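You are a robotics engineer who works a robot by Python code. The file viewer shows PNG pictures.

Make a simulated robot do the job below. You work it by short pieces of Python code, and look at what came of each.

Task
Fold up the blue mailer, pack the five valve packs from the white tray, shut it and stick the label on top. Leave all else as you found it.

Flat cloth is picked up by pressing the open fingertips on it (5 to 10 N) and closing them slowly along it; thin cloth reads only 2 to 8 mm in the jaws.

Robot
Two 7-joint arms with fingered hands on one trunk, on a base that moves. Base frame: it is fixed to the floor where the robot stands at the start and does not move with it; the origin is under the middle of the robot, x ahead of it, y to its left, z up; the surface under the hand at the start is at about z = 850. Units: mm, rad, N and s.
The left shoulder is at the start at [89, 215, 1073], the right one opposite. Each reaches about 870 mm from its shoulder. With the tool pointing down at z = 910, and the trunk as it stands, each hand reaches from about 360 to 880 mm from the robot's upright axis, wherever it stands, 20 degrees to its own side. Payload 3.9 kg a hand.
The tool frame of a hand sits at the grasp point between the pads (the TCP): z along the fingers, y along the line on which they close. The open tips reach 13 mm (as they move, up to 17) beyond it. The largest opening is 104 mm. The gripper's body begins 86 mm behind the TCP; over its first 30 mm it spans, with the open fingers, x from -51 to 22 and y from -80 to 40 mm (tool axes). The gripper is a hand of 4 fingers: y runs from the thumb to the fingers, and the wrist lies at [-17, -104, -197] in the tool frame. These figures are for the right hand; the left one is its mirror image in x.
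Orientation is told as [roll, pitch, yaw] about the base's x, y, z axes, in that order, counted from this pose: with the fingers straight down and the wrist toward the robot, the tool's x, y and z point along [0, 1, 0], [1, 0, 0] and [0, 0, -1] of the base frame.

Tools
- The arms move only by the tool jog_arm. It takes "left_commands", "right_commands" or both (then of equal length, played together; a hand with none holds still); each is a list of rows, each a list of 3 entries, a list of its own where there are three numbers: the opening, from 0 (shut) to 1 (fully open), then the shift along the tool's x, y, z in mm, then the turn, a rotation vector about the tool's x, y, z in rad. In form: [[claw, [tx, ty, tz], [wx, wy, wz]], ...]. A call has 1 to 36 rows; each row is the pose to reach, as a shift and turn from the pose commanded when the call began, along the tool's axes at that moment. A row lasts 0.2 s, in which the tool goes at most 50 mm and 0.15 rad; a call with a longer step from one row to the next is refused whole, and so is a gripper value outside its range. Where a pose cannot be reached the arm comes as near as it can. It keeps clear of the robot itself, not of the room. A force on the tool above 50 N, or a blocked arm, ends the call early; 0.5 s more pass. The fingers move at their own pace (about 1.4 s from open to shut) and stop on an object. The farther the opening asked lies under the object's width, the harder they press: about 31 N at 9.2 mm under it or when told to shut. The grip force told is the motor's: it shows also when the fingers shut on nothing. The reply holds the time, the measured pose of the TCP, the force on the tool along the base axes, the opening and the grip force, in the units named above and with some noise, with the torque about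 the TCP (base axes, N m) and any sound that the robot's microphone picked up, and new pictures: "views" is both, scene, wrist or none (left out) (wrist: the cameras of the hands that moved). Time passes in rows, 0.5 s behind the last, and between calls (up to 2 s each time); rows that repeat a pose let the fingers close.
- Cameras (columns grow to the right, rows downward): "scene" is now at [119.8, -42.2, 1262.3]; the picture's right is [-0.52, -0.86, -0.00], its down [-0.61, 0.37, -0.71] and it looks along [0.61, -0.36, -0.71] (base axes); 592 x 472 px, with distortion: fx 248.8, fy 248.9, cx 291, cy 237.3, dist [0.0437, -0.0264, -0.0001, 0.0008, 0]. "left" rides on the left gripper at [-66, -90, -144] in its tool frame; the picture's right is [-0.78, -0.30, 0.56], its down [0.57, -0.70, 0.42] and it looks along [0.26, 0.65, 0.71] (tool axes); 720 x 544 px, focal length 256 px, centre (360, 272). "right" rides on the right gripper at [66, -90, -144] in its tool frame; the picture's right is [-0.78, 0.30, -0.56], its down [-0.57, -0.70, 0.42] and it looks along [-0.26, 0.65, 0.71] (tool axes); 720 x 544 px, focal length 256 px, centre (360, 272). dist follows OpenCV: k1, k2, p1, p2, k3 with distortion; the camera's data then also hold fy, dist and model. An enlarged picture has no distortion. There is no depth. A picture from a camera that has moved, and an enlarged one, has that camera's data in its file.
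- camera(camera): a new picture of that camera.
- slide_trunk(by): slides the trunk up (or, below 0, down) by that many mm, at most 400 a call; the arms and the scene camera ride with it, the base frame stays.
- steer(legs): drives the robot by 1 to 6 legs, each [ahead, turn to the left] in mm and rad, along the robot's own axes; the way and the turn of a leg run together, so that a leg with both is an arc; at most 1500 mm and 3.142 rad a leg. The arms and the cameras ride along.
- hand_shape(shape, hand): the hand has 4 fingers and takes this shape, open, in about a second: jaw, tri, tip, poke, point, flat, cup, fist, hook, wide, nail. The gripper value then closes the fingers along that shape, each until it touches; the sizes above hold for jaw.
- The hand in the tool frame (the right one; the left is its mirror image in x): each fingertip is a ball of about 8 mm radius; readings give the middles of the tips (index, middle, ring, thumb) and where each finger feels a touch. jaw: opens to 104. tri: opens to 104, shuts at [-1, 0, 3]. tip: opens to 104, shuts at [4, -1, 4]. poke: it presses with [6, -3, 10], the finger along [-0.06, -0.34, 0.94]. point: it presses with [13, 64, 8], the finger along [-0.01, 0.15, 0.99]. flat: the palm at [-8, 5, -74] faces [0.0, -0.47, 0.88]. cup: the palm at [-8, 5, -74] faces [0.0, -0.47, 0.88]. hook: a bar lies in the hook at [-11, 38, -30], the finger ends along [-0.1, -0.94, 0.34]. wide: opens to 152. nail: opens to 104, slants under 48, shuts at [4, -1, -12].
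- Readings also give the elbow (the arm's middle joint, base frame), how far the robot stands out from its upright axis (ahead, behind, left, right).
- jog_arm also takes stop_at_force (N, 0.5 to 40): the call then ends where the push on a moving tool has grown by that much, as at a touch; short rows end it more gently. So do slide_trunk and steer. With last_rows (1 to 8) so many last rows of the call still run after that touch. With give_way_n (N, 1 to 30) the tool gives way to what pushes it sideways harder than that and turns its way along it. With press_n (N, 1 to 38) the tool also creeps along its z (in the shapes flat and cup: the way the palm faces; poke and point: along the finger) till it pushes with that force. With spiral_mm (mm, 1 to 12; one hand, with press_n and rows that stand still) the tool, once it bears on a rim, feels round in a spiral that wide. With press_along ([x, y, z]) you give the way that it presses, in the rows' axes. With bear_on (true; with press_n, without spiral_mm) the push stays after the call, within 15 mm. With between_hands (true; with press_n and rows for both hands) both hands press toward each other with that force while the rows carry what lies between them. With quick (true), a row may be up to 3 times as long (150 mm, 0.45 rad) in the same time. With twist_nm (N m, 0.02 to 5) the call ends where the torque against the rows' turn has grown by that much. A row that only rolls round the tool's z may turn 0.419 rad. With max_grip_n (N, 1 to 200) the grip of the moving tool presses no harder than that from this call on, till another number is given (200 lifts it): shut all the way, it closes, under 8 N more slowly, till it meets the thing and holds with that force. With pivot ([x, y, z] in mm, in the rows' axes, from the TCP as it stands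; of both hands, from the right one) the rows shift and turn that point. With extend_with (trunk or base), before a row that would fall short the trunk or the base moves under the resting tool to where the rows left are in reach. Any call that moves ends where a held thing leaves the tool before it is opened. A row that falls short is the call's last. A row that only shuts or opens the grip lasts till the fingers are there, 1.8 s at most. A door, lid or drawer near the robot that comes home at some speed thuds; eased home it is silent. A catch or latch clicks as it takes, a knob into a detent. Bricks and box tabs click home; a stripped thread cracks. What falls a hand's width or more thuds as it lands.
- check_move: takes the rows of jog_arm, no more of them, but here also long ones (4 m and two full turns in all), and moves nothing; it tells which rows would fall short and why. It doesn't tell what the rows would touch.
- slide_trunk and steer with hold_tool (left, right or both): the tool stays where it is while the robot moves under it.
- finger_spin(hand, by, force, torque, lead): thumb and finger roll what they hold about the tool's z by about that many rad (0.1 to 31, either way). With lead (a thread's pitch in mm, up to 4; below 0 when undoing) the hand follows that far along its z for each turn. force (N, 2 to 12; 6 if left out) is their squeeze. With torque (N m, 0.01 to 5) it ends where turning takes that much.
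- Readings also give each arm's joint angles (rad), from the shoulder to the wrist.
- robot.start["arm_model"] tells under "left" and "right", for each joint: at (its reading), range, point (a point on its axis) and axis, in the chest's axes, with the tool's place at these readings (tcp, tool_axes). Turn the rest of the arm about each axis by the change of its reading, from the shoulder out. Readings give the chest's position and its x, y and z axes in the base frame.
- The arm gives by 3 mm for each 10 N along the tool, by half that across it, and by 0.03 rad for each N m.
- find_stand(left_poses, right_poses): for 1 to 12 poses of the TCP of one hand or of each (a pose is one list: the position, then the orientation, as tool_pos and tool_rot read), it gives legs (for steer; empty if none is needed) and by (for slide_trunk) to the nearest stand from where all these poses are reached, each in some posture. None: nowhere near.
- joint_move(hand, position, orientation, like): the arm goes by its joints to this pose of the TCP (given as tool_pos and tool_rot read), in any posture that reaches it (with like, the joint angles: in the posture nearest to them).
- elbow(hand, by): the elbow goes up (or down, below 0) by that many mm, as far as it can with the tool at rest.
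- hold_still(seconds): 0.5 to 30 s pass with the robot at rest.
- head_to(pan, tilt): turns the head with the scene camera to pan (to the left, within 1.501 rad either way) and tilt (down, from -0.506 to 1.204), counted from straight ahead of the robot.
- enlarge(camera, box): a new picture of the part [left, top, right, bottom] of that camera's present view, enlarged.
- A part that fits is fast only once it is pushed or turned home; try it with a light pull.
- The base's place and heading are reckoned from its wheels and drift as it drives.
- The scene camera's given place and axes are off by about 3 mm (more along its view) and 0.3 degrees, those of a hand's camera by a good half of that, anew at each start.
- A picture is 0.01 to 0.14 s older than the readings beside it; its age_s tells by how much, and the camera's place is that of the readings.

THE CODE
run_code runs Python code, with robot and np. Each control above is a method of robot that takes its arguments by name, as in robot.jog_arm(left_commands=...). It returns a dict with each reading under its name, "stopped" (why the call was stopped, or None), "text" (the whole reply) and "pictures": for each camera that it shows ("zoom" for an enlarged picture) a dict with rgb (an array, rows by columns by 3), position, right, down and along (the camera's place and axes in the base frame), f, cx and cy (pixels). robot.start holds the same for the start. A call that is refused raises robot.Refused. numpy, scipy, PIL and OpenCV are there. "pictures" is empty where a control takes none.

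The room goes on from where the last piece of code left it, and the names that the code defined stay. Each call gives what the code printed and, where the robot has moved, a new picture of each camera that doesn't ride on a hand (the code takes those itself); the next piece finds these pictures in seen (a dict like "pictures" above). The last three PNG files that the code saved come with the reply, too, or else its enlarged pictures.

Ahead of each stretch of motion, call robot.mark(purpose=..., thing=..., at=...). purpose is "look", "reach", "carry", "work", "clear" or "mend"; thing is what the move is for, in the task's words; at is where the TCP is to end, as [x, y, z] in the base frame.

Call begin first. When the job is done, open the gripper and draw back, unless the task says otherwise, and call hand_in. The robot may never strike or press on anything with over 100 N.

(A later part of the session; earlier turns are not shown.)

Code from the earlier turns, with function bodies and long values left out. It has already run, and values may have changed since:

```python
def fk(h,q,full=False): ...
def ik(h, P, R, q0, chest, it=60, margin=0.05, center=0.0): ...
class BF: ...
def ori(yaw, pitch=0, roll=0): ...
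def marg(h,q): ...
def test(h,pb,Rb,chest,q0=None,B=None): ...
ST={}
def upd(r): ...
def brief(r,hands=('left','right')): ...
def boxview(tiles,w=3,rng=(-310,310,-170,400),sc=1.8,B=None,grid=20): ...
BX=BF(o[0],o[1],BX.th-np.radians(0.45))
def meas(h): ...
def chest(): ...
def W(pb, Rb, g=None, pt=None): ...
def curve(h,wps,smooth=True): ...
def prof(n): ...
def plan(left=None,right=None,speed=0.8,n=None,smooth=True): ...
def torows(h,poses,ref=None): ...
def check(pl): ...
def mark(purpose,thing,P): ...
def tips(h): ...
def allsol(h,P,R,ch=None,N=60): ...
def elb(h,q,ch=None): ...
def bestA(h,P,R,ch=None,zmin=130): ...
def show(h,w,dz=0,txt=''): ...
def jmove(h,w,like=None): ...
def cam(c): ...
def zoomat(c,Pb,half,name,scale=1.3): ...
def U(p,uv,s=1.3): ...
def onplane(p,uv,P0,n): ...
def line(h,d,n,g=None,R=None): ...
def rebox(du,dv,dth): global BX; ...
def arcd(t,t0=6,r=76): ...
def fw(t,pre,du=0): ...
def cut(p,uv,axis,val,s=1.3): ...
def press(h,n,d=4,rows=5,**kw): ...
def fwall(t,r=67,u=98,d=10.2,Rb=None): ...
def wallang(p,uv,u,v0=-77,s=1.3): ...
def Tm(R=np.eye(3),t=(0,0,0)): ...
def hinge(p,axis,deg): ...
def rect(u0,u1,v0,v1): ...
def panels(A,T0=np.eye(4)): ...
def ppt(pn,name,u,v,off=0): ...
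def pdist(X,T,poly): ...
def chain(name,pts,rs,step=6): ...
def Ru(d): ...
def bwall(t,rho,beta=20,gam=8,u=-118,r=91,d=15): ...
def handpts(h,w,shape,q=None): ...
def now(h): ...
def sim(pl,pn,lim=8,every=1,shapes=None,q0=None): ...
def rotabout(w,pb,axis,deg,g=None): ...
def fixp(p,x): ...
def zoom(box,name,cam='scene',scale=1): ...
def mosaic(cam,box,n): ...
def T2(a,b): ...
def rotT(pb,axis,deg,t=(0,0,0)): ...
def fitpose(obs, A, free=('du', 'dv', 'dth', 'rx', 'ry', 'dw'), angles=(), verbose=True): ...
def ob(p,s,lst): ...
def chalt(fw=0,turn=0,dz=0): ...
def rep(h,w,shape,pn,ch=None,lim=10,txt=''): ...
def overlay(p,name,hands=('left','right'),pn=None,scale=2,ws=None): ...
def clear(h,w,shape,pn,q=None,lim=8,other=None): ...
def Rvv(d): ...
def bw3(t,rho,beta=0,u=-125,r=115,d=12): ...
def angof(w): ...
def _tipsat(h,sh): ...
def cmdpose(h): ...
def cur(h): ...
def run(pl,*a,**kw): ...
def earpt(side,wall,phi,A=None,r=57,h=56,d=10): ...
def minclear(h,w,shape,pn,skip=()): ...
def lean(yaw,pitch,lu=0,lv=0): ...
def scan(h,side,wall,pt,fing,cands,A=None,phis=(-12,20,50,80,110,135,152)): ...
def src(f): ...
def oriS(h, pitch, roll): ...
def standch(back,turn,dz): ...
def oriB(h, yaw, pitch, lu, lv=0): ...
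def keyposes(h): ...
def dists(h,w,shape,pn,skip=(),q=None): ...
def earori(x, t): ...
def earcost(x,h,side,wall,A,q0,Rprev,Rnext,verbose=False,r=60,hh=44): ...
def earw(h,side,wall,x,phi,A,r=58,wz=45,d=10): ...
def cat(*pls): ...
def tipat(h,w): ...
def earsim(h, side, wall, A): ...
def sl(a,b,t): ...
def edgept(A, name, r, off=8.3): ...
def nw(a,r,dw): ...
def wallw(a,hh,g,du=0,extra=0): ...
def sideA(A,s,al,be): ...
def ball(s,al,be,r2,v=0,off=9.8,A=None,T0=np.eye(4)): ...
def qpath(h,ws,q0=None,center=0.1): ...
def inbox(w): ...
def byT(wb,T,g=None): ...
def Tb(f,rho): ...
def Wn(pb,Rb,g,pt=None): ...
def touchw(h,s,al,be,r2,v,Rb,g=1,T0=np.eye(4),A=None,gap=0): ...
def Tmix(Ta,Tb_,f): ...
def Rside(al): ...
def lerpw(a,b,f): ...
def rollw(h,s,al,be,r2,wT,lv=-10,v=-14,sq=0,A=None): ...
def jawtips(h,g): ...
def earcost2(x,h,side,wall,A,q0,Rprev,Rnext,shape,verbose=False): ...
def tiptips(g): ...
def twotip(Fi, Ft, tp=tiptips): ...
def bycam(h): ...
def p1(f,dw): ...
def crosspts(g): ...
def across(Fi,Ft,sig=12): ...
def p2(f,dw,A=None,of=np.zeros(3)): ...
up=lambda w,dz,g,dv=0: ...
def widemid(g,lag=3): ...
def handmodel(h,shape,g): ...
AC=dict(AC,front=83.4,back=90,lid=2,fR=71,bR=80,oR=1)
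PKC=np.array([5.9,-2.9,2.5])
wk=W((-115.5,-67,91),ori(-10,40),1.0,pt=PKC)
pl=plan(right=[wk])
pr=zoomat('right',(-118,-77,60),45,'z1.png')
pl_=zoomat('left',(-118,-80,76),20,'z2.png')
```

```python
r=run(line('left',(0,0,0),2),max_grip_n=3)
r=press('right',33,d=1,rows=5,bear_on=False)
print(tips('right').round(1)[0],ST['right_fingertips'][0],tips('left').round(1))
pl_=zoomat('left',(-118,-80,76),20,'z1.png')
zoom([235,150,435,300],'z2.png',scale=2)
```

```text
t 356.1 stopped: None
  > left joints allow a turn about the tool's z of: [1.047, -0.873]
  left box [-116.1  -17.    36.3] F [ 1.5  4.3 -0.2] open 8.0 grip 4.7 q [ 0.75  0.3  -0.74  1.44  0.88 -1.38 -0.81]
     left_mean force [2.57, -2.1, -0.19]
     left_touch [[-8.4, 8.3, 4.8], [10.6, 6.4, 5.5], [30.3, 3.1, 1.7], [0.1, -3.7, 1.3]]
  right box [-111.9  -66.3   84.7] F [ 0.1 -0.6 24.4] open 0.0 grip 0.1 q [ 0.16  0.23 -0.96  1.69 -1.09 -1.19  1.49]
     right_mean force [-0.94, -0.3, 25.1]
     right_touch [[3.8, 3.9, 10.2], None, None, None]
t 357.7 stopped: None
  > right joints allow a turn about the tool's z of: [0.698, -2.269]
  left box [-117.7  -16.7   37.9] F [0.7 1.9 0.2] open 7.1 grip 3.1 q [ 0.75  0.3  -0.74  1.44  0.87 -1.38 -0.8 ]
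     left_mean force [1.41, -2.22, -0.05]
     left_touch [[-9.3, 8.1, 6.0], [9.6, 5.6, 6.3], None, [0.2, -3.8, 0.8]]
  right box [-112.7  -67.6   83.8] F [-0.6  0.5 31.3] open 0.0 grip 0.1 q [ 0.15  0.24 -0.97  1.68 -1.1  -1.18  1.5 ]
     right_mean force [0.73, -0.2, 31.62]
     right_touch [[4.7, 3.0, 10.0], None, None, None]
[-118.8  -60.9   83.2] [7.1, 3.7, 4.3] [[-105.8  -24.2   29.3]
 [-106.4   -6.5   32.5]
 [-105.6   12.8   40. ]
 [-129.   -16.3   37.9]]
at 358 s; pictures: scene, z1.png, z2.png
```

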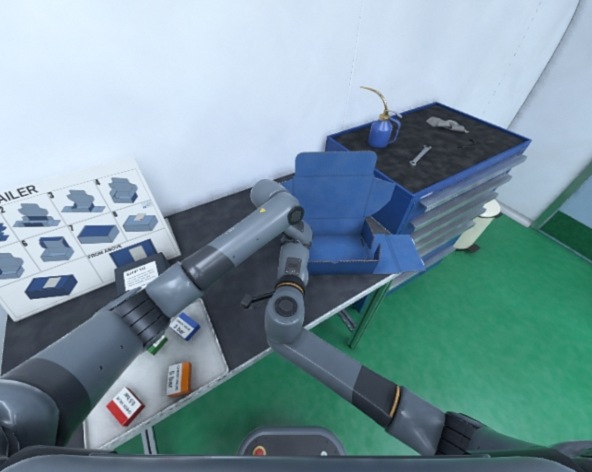

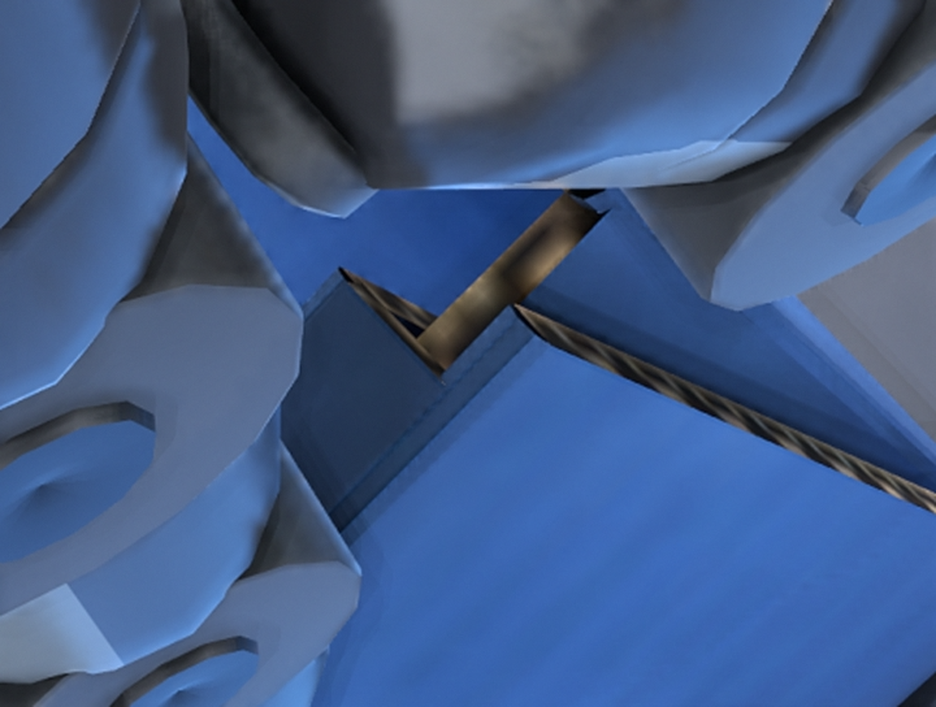

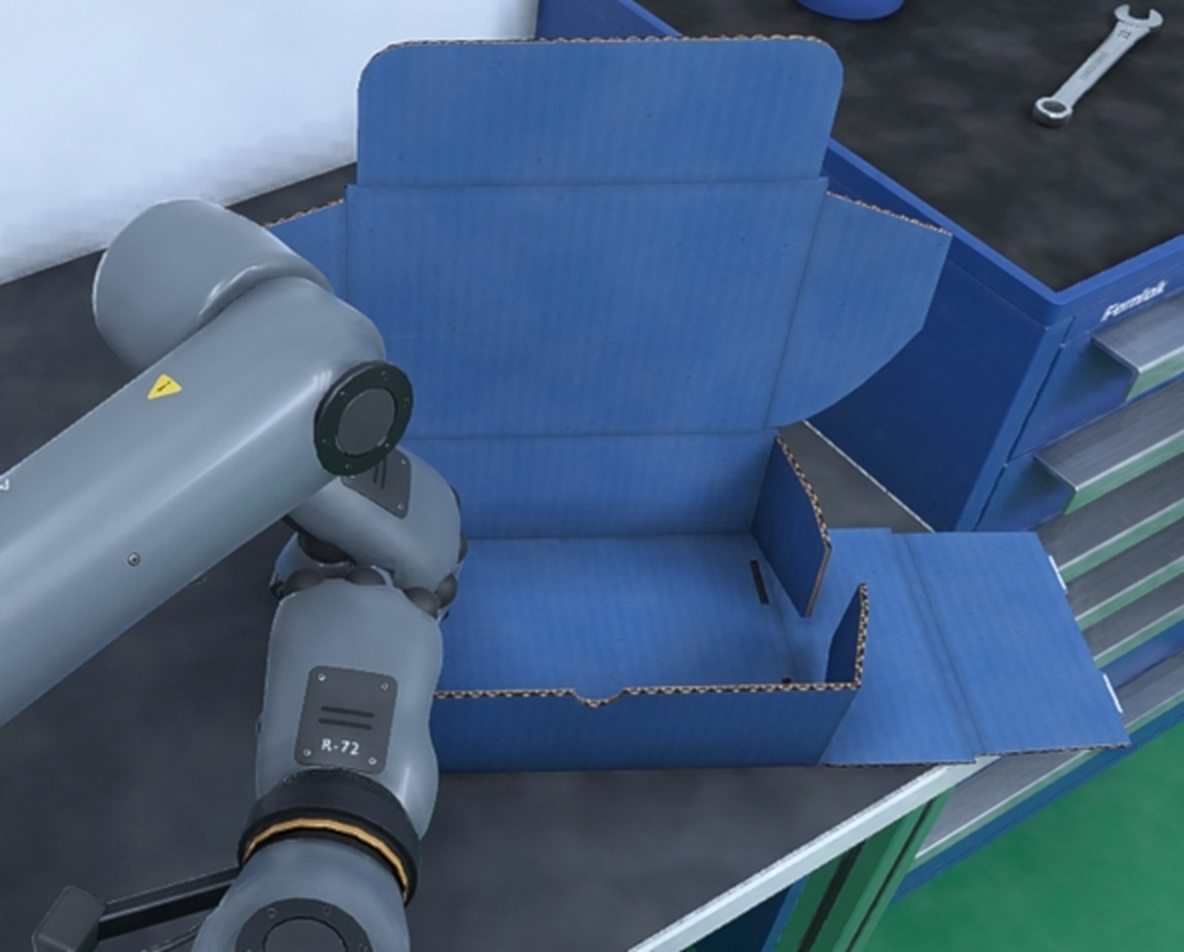

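```python
LOG=[]
_upd0=upd
def upd(r):
    LOG.append(r['text']);return _upd0(r)
mark('work','mailer left side wall tabs',cur('right')[0]+np.array([0,0,16]))
print(BX.inv(cur('right')[0]),BX.inv(meas('right')[0]))
r=run(line('right',(0,0,17),3))
p1=zoomat('left',(-118,-80,76),20,'z1.png')
r=run(line('left',(0,0,0),2,g=0.17),max_grip_n=16)
print(tips('left').round(1))
p2=zoomat('left',(-118,-55,60),50,'z3.png')
zoom([235,150,435,300],'z2.png',scale=2)
```

```text
[-109.4164321   -66.77880713   65.02367247] [-112.73021354  -67.61719207   83.8       ]
t 358.8 stopped: None
  > right joints allow a turn about the tool's z of: [0.698, -2.269]
  left box [-116.2  -15.7   37.2] F [ 2.5 -1.1  0.6] open 8.1 grip 2.5 q [ 0.75  0.3  -0.74  1.44  0.88 -1.38 -0.8 ]
     left_touch [[-9.1, 8.0, 5.4], [10.4, 6.4, 4.7], [30.4, 3.0, 1.9], [0.1, -3.5, 1.7]]
  right box [-112.4  -67.4   88. ] F [-3.   2.2  9.4] open 0.0 grip 0.1 q [ 0.15  0.23 -0.96  1.71 -1.07 -1.19  1.45]
     right_touch [[3.4, -4.8, 7.8], None, None, None]
t 361.2 stopped: None
  > left joints allow a turn about the tool's z of: [1.047, -0.698]
  left box [-116.4  -16.9   36.1] F [ 0.5 -0.5  0.8] open 17.7 grip 0.0 q [ 0.76  0.3  -0.74  1.43  0.88 -1.38 -0.8 ]
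     left_mean force [-0.57, -0.2, -0.09]
  right box [-112.   -68.    86.2] F [-2.5 -2.5  6.4] open 0.0 grip 0.0 q [ 0.15  0.23 -0.96  1.71 -1.07 -1.19  1.45]
     right_mean force [1.46, 2.11, 8.46]
     right_touch [[4.0, -4.7, 6.5], None, None, None]
[[-102.1  -24.2   26.6]
 [ -99.7   -6.5   29.4]
 [ -97.6   13.3   35.8]
 [-134.5  -14.8   38.7]]
at 361 s; pictures: scene, z1.png, z3.png, z2.png
```

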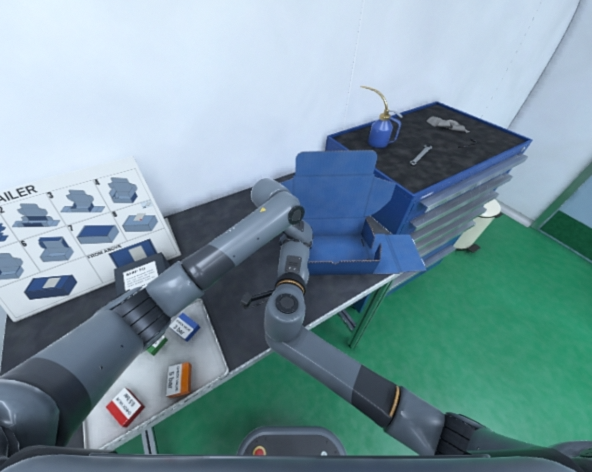

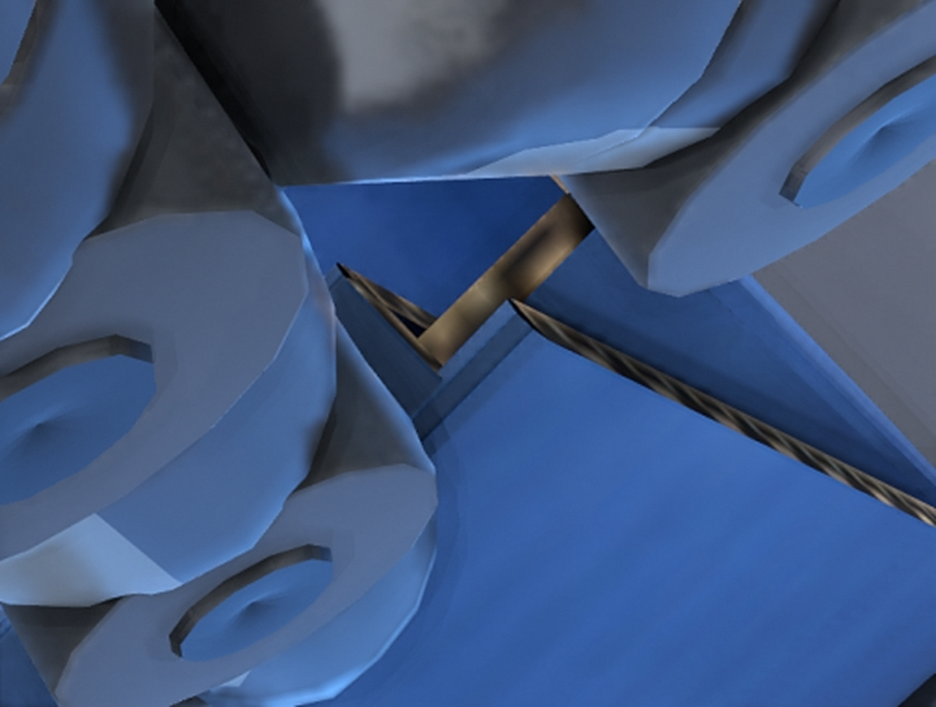

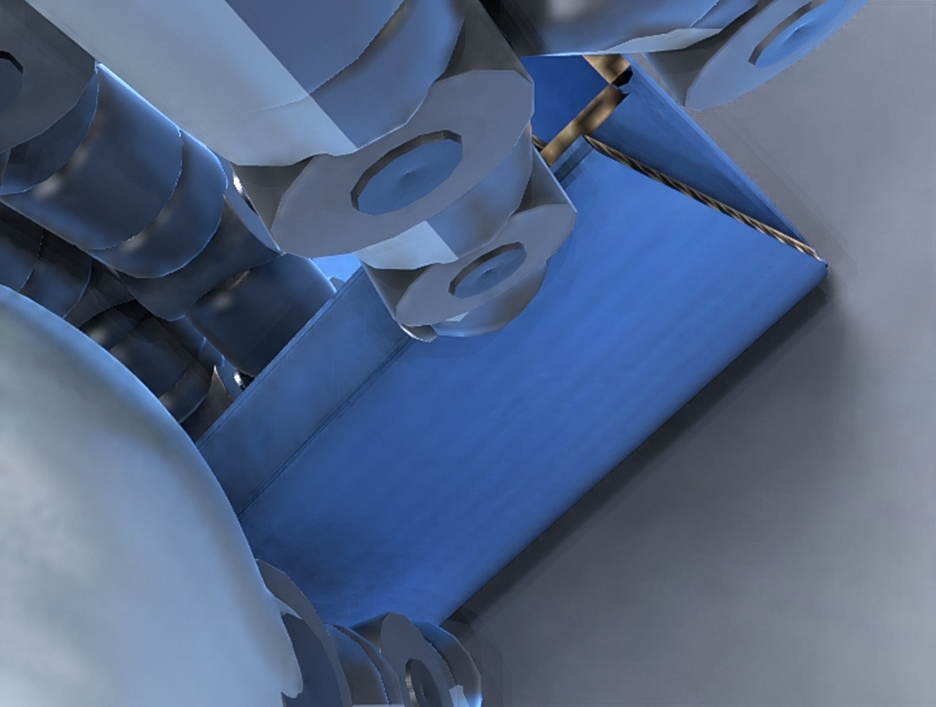

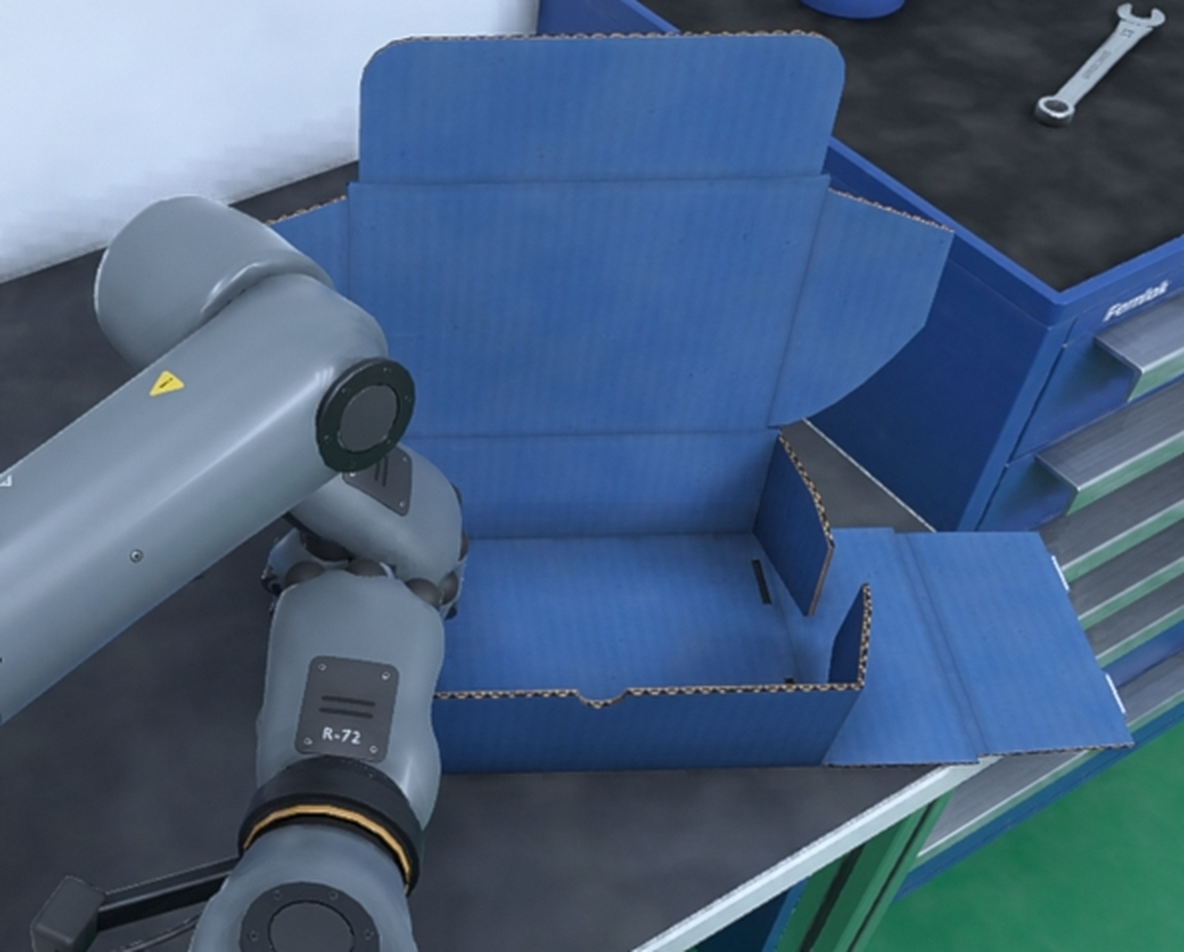

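```python
r=run(line('right',(0,-4,14),3),hold=2)
print(tips('left').round(1),tips('right').round(1)[0])
p1=zoomat('left',(-118,-80,76),20,'z1.png')
p2=zoomat('left',(-118,-55,60),50,'z3.png')
pr=zoomat('right',(-118,-77,60),45,'z2.png')
```

```text
t 362.7 stopped: None
  > right joints allow a turn about the tool's z of: [0.349, -2.094]
  left box [-116.8  -14.6   36.2] F [0.2 0.5 0.3] open 17.7 grip 0.1 q [ 0.75  0.3  -0.74  1.44  0.88 -1.38 -0.8 ]
     left_mean force [-0.45, -0.42, 0.16]
     left_touch [[-8.3, 10.0, 6.1], None, None, None]
  right box [-109.3  -68.9   95.2] F [ 0.6 -0.3  1.1] open 0.0 grip 0.1 q [ 0.14  0.22 -0.96  1.74 -1.06 -1.21  1.41]
     right_mean force [-0.16, -0.26, 0.15]
[[-102.5  -21.9   26.7]
 [-100.1   -4.2   29.5]
 [ -98.    15.5   35.8]
 [-134.9  -12.5   38.8]] [-115.7  -66.9   92.4]
at 363 s; pictures: scene, z1.png, z3.png, z2.png
```

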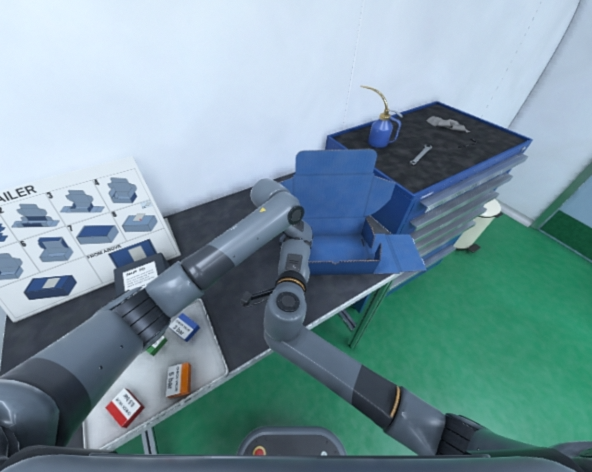

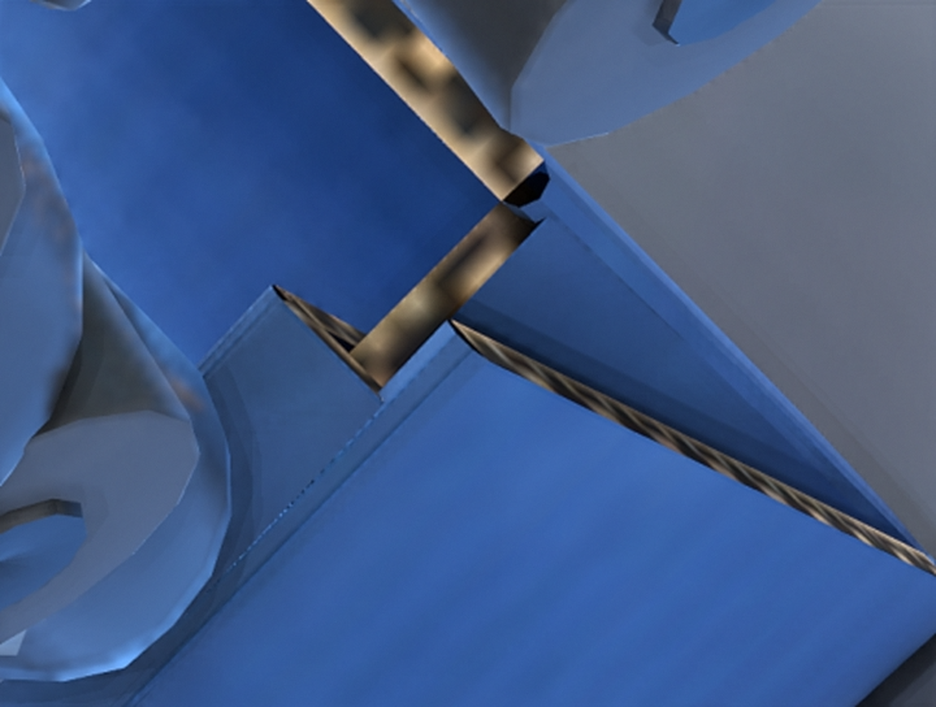

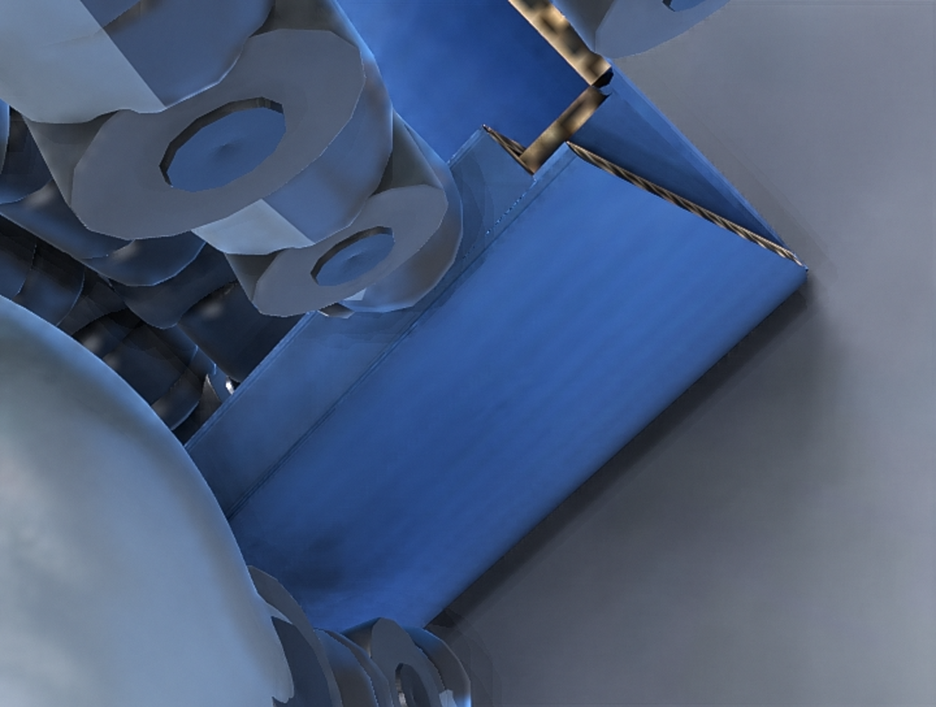

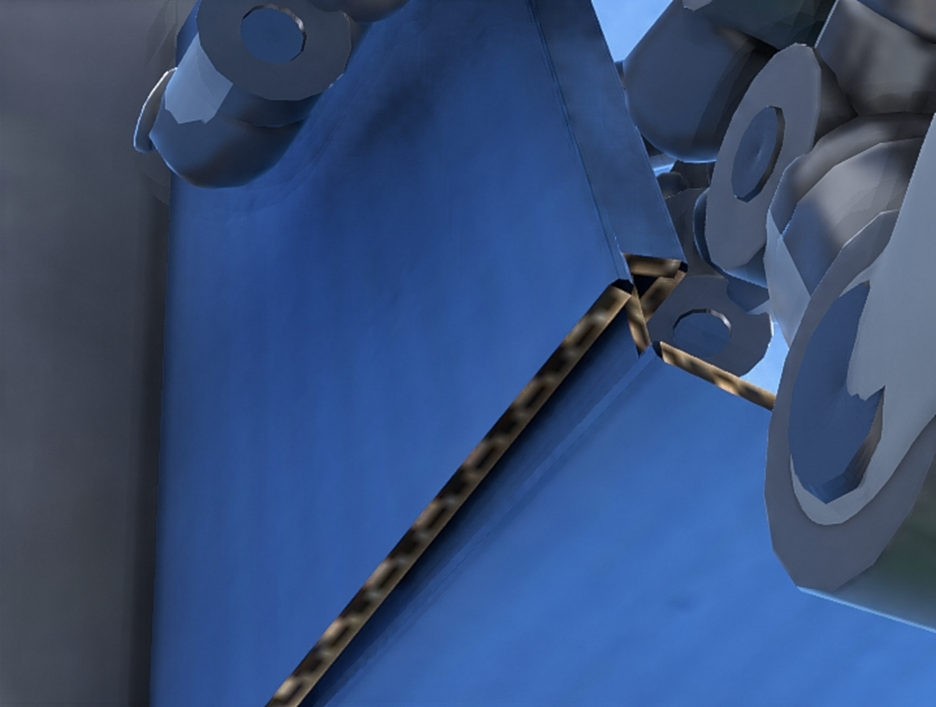

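```python
p=zoom([235,150,435,300],'z2.png',scale=2)
obs=ob(p,2,[((1132,744),'iR',(278,-71.5),0),((1040,533),'iR',(278,71.5),0),((978,762),'oR',(197.5,-78.5),0),((893,529),'oR',(197.5,78.5),0),
 ((861,686),'front',(118.5,-153),0),((577,691),'front',(-10.5,-153),0),((627,690),'front',(10.5,-153),0),((755,532),'base',(117,75.5),1.5),((828,174),'lid',(110.5,304),0),((349,183),'lid',(-110.5,304),0),
 ((866,585),'fR',(191,-135),0),((831,545),'bR',(191,135),0),((779,432),'back',(118.5,153),0)])
res,pn=fitpose(obs,sideA(AC,'L',90,180),free=('du','dv','dth'),angles=('front','back','lid','fR','bR','oR'))
pr=zoomat('right',(-118,-77,76),14,'z1.png')
print(BX.inv(pr['position']))
```

```text
{'du': 2.19, 'dv': -0.69, 'dth': 0.94, 'front': 84.72, 'back': 85.07, 'lid': 0.31, 'fR': 71.07, 'bR': 80.3, 'oR': 1.0} res [ 1.4  0.9 -0.7 -0.1 -0.1  0.2 -0.4 -0.7  0.2 -0.2  0.7  0.1 -1.   0.1
 -1.9  1.2  0.9  0.1 -0.1 -0.6  0.2 -0.8  0.1  0.7  0.7 -1.5]
[-201.09222107 -218.74219208  148.1       ]
at 363 s; pictures: z2.png, z1.png
```

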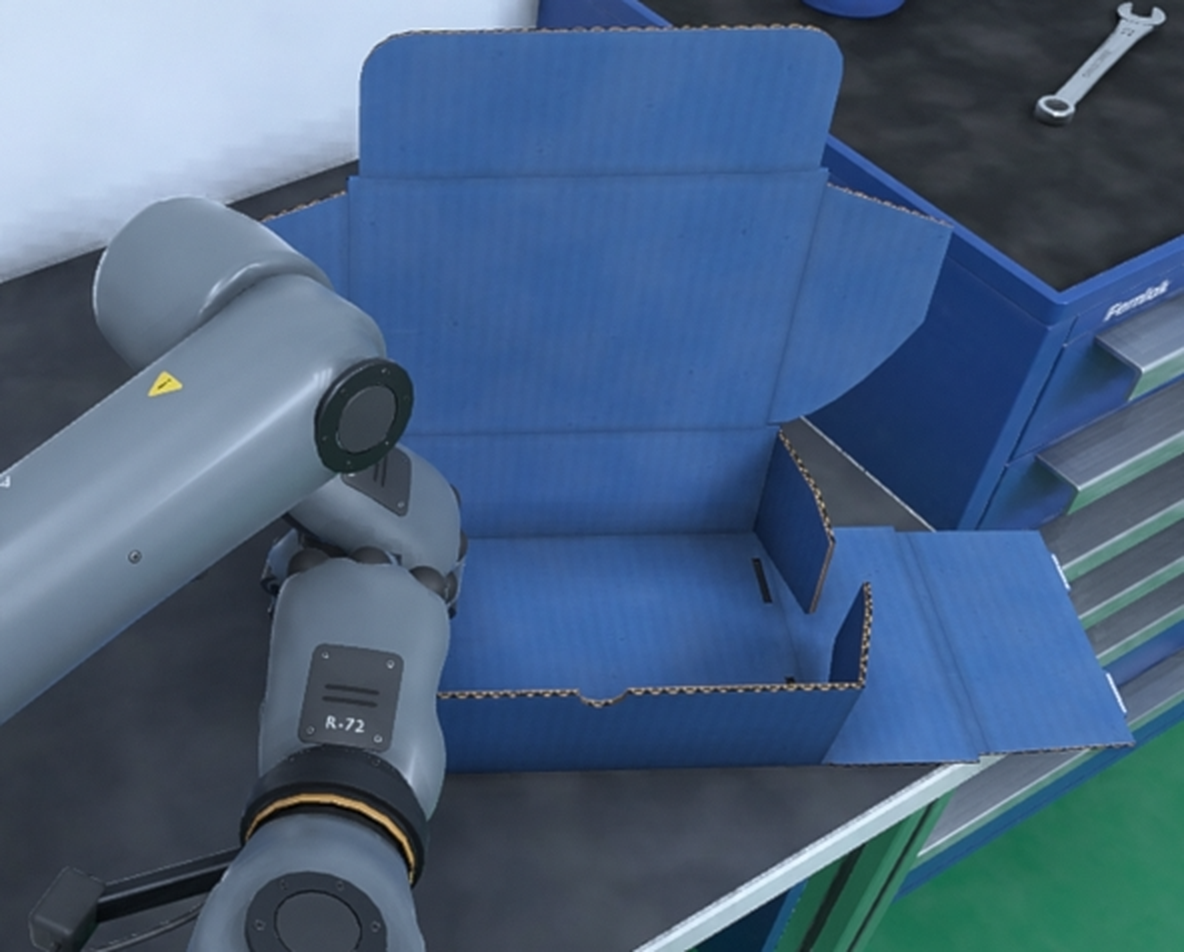

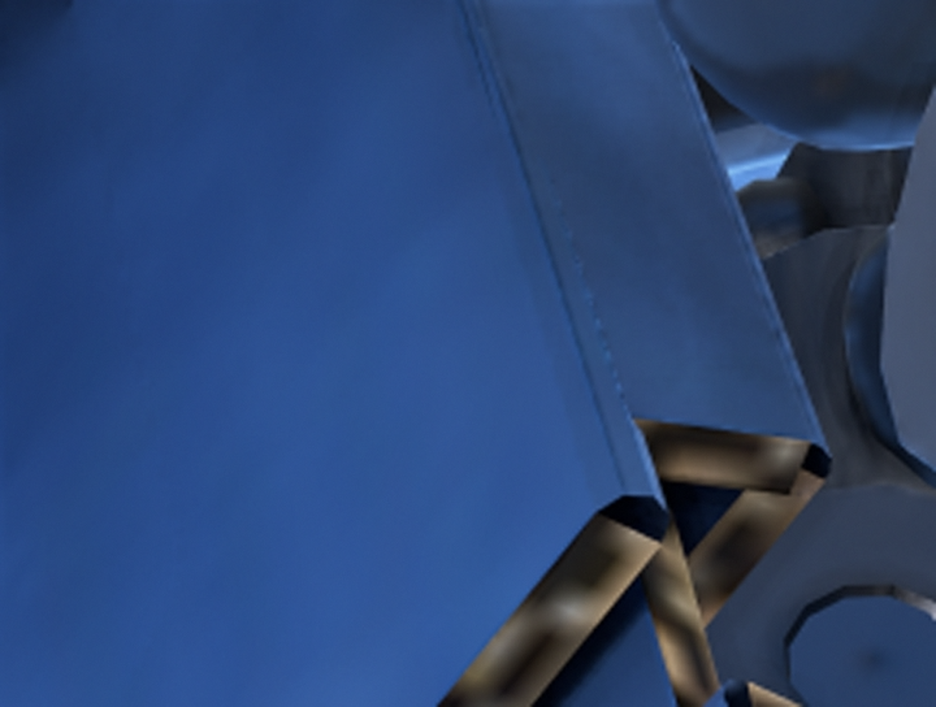

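```python
rebox(res['du'],res['dv'],res['dth'])
for nm_,uv,v_ in (('strip top outer',(640,420),-74),('strip top inner',(810,445),-74),('strip under inner',(792,493),-74),('strip under mid',(665,483),-74),('inner wall out top',(824,478),-74),('inner wall low in',(706,625),-74),('inner wall low out',(688,555),-74),('inner wall top out',(742,492),-74),
   ('outer top out',(600,513),-78.5),('outer top in',(662,545),-78.5),('outer low out',(443,703),-78.5),('outer low in',(530,703),-78.5)):
    print(nm_,cut(pr,uv,1,v_))
a=zoomat('scene',(279,41,3),35,'z1.png')
b=zoomat('scene',(115,41,3),35,'z2.png')
c_=zoomat('left',(115,0,3),70,'z3.png')
```

```text
BX [ 498.59504359 -396.19072598  850.        ] -27.079999999999988
strip top outer [-115.2  -74.    76.6]
strip top inner [-109.4  -74.    78.5]
strip under inner [-108.8  -74.    76.7]
strip under mid [-112.9  -74.    75. ]
inner wall out top [-108.2  -74.    77.7]
inner wall low in [-108.  -74.   71.]
inner wall low out [-110.4  -74.    73. ]
inner wall top out [-110.3  -74.    75.9]
outer top out [-117.1  -78.5   75.4]
outer top in [-114.5  -78.5   75.4]
outer low out [-117.1  -78.5   67.1]
outer low in [-114.6  -78.5   68.4]
at 363 s; pictures: z1.png, z2.png, z3.png
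```

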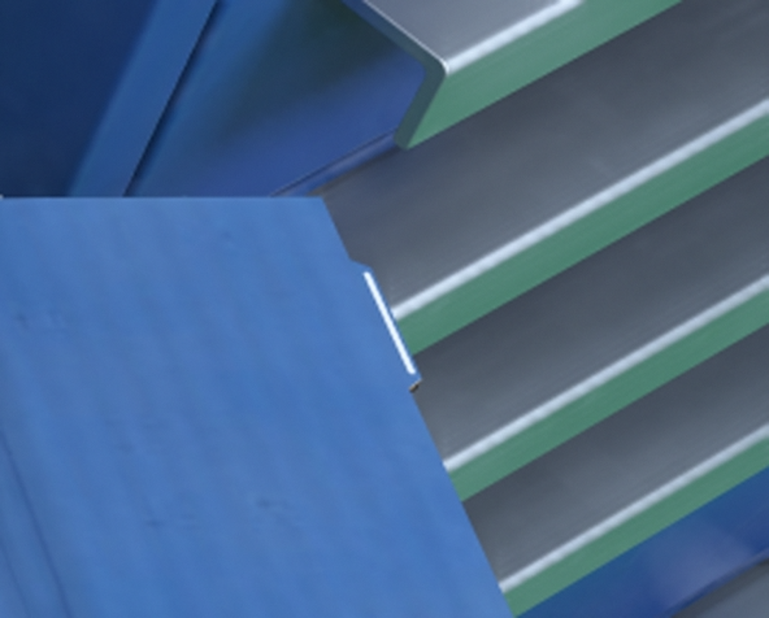

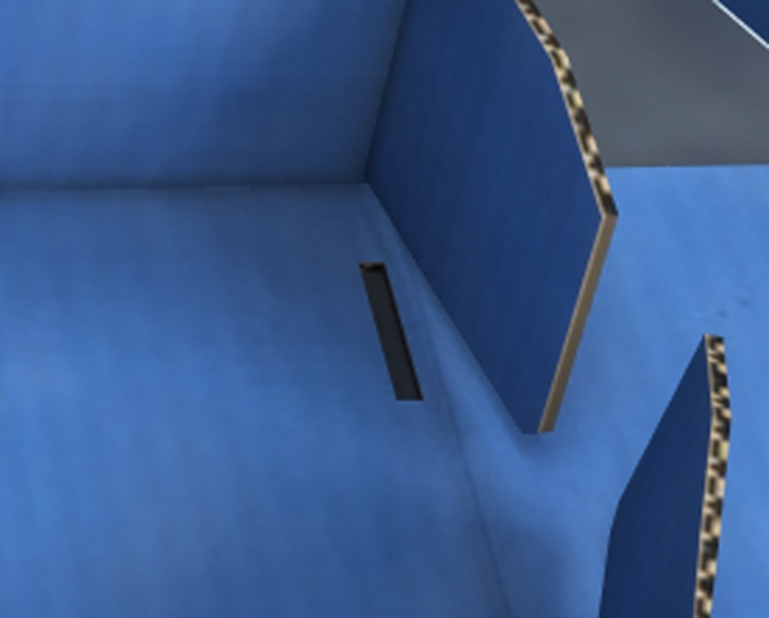

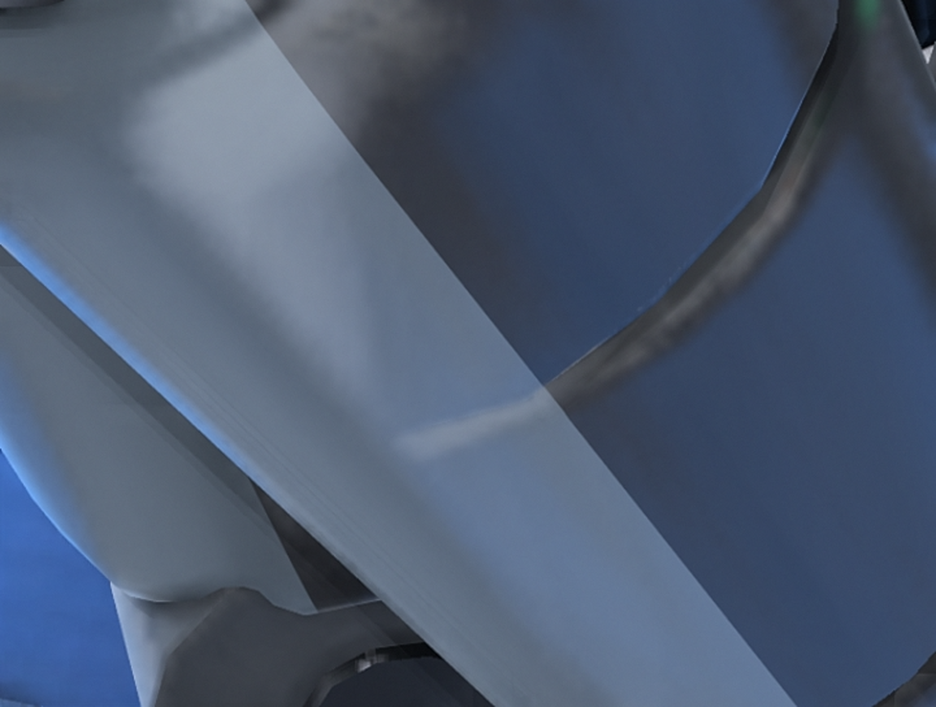

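```python
print(BX.inv(meas('left')[0]).round(1),tips('right').round(1)[0],BX.inv(cur('right')[0]).round(1))
mark('work','mailer left side wall top',cur('right')[0]-np.array([0,0,10]))
r=press('right',6,d=6,rows=4,bear_on=True)
r=run(line('left',(0,0,0),2,g=0.0),max_grip_n=9)
zoomat('right',(-116,-77,76),14,'z1.png')
r=run(line('left',(0,0,0),1),max_grip_n=3,quiet=True)
r=press('right',38,d=8,rows=10,bear_on=False)
print(tips('right').round(1)[0],ST['right_fingertips'][0])
pl_=zoomat('left',(-118,-80,76),20,'z3.png')
zoom([235,150,435,300],'z2.png',scale=2)
```

```text
[-119.2  -12.    36.2] [-119.   -64.3   92.4] [-112.7  -68.2   96. ]
t 364.0 stopped: None
  > right joints allow a turn about the tool's z of: [0.524, -2.269]
  left box [-118.9  -12.2   36.2] F [ 0.2 -0.6 -0.7] open 18.9 grip 0.1 q [ 0.75  0.3  -0.74  1.43  0.88 -1.38 -0.8 ]
     left_mean force [0.18, -0.73, -0.16]
     left_touch [[-9.0, 10.5, 5.1], None, None, None]
  right box [-113.9  -68.7   85.5] F [-0.5 -1.3  5.7] open 0.0 grip 0.0 q [ 0.14  0.23 -0.96  1.72 -1.08 -1.19  1.45]
     right_mean force [-1.39, 0.46, 5.64]
     right_still pressing with 6
     right_touch [[5.3, -2.9, 6.5], None, None, None]
t 365.7 stopped: None
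  > left joints allow a turn about the tool's z of: [1.047, -0.698]
  left box [-119.2  -12.    36.1] F [ 0.1  0.  -0.2] open 10.0 grip 9.2 q [ 0.75  0.3  -0.74  1.44  0.88 -1.38 -0.81]
     left_mean force [-0.38, -0.39, 0.16]
     left_touch [[-9.3, 8.9, 5.1], [11.3, 7.4, 4.9], [30.5, 3.5, 1.0], [0.7, -3.0, 0.9]]
  right box [-114.1  -68.2   85.6] F [ 0.3 -0.4  5.6] open 0.0 grip 0.0 q [ 0.14  0.23 -0.96  1.72 -1.08 -1.19  1.45]
     right_mean force [-0.47, 0.4, 6.29]
     right_still pressing with 6
     right_touch [[5.5, -3.2, 7.5], None, None, None]
t 368.9 stopped: None
  > right joints allow a turn about the tool's z of: [0.698, -2.269]
  left box [-119.1  -15.1   38.2] F [0.7 1.6 0.2] open 9.1 grip 2.8 q [ 0.75  0.3  -0.74  1.43  0.88 -1.38 -0.81]
     left_mean force [1.48, -2.84, -0.08]
     left_touch [[-9.2, 9.2, 6.3], [9.8, 6.8, 5.7], [29.5, 4.1, 2.4], [1.6, -3.0, 0.8]]
  right box [-119.2  -71.9   80. ] F [-3.1 -1.9 41.5] open 0.0 grip 0.1 q [ 0.14  0.23 -0.97  1.67 -1.14 -1.17  1.54]
     right_mean force [-6.12, 5.65, 34.99]
     right_touch [[2.6, 9.6, 12.3], None, None, None]
[-123.9  -62.9   80. ] [6.3, 5.8, 5.6]
at 369 s; pictures: scene, z1.png, z3.png, z2.png
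```

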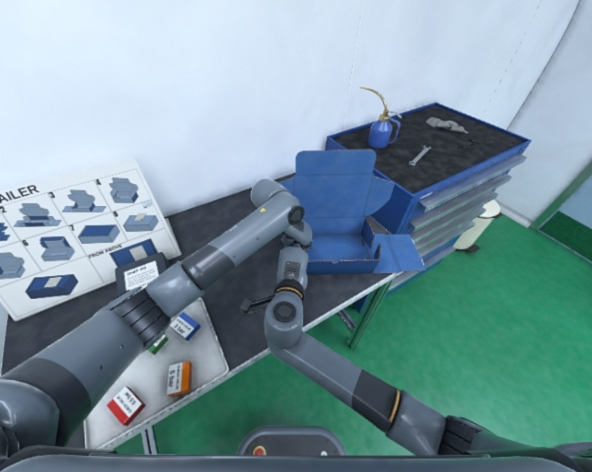

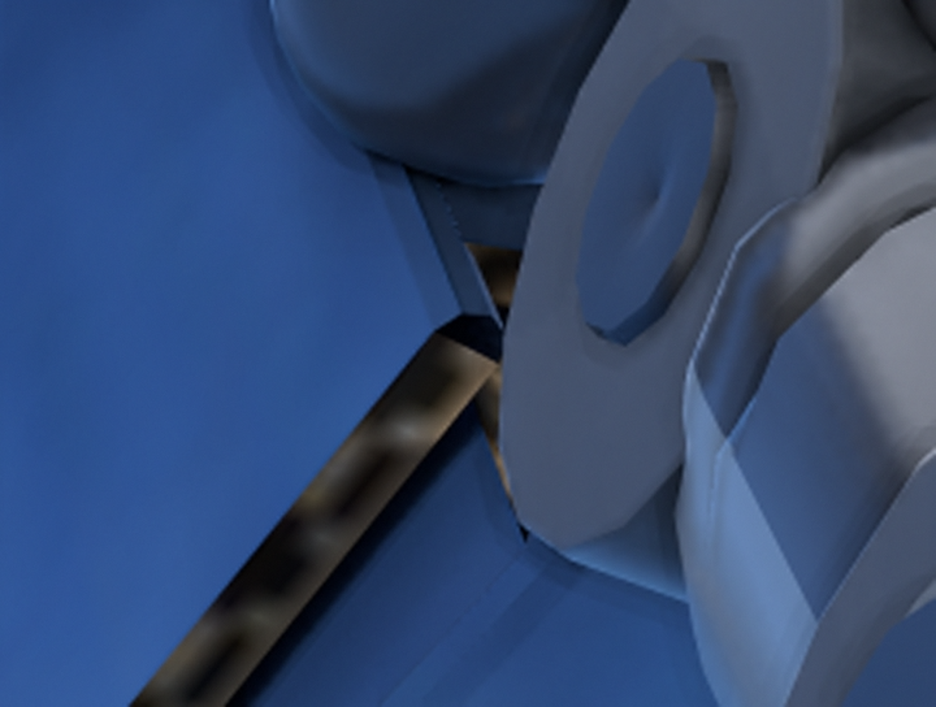

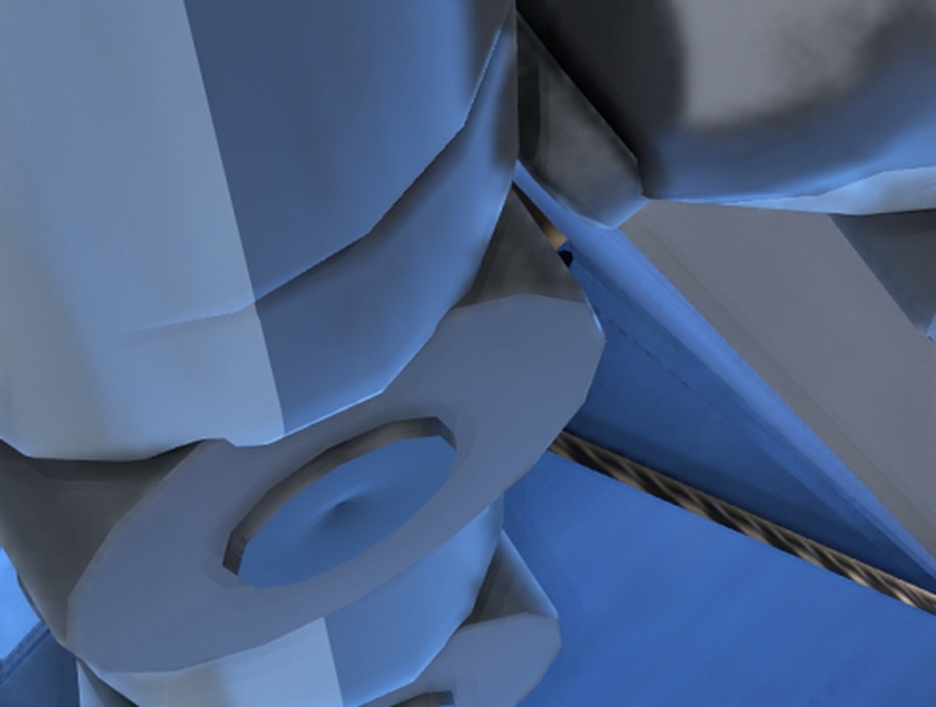

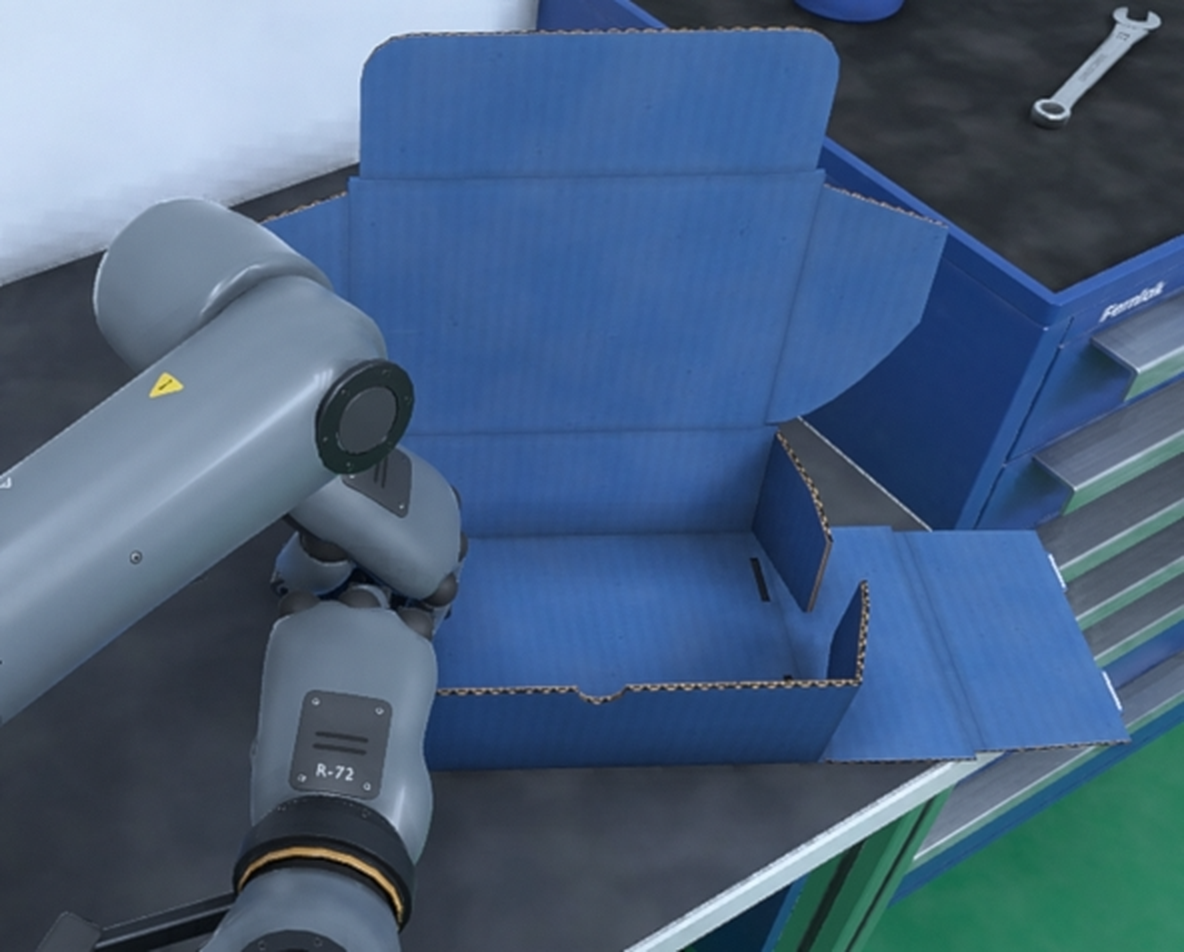

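```python
AC=dict(AC,front=84.8,back=85,lid=0.3,fR=71,bR=80.3,oR=1)
AL=dict(AC,oL=90,sL=68,iL=112,fL=90,bL=90);pnC=panels(AL)
nm,p_,r_=handmodel('right','tip',0.3)
print([(a,b.round(0).tolist()) for a,b in zip(nm,p_)][::4][:16])
Pe=ppt(pnC,'fR',118.5+55,-77-38);print(Pe)
RE=lean(71,0,0,0)
wpre=W(Pe+np.array([0,0,62]),RE,0.3,pt=(5,-1,4))
wg=W(Pe,RE,0.3,pt=(5,-1,4))
c=(*cur('right'),1.0);cb=inbox(c);print(cb[0])
w1=W((-116,-80,102),cb[1],1.0)
w2=W((20,-75,125),sl(cb[1],RE,0.55),1.0)
pl=plan(right=[w1,w2,(wpre[0],wpre[1],1.0)])
sim({'right':[(a,b,0) for a,b,_ in pl['right']]},pnC,shapes={'right':'jaw'},lim=6);check(pl)
for g in (0.3,1): print(clear('right',(wpre[0],wpre[1],g),'tip',pnC,lim=12))
print(clear('right',wg,'tip',pnC,lim=12))
```

```text
[('index0', [8.0, 23.0, 4.0]), ('index1', [8.0, 28.0, -15.0]), ('index1', [8.0, 36.0, -39.0]), ('index2', [10.0, 39.0, -58.0]), ('index2', [12.0, 42.0, -84.0]), ('thumb0', [0.0, -31.0, -16.0]), ('thumb1', [0.0, -36.0, -34.0]), ('thumb2', [0.0, -41.0, -51.0]), ('thumb2', [0.0, -42.0, -84.0]), ('middle0', [-11.0, 2.0, -41.0]), ('middle1', [-11.0, 18.0, -36.0]), ('middle2', [-11.0, 35.0, -44.0]), ('middle2', [-11.0, 40.0, -71.0]), ('ring0', [-30.0, -2.0, -47.0]), ('ring1', [-32.0, 16.0, -41.0]), ('ring2', [-33.0, 32.0, -53.0])]
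[136.4062485  -28.65454216  44.05682049]
[-112.80288313  -68.01785883   54.17364076]
0 r front/thumb0:-9 fL/index0:-9 fL/thumb0:-9 oL/index0:-9 sL/index0:-8 iL/index0:-6 iL/thumb0:-6  
1 r front/thumb0:-1 oL/thumb0:0 sL/thumb0:1 fL/thumb0:1 iL/thumb0:1 sL/index0:5  
2 r hand/index1:1 hand/index2:1 hand/palm:2 hand/middle1:2 hand/middle0:3 hand/middle2:4 hand/ring:4  
3 r hand/index1:-1 hand/middle0:-1 hand/index0:-0 hand/index2:-0 hand/middle1:0 hand/ring:2 hand/palm:5  
4 r hand/index0:-1 hand/middle0:-1 hand/index1:-0 hand/middle1:5 hand/index2:5  
5 r hand/index0:1 hand/index1:5  
16 r   [ 0.72  1.14 -0.72  1.62  1.78 -1.12 -0.85]
rows [17]
every row is in reach
right fingertips at the last pose, as now bent (base frame): [[415.0, -498.0, 955.0], [420.0, -518.0, 1006.0], [431.0, -534.0, 1014.0], [409.0, -504.0, 1000.0]]


fR/middle0:10 fR/middle1:10 bR/ring:11
at 369 s; pictures: scene
```

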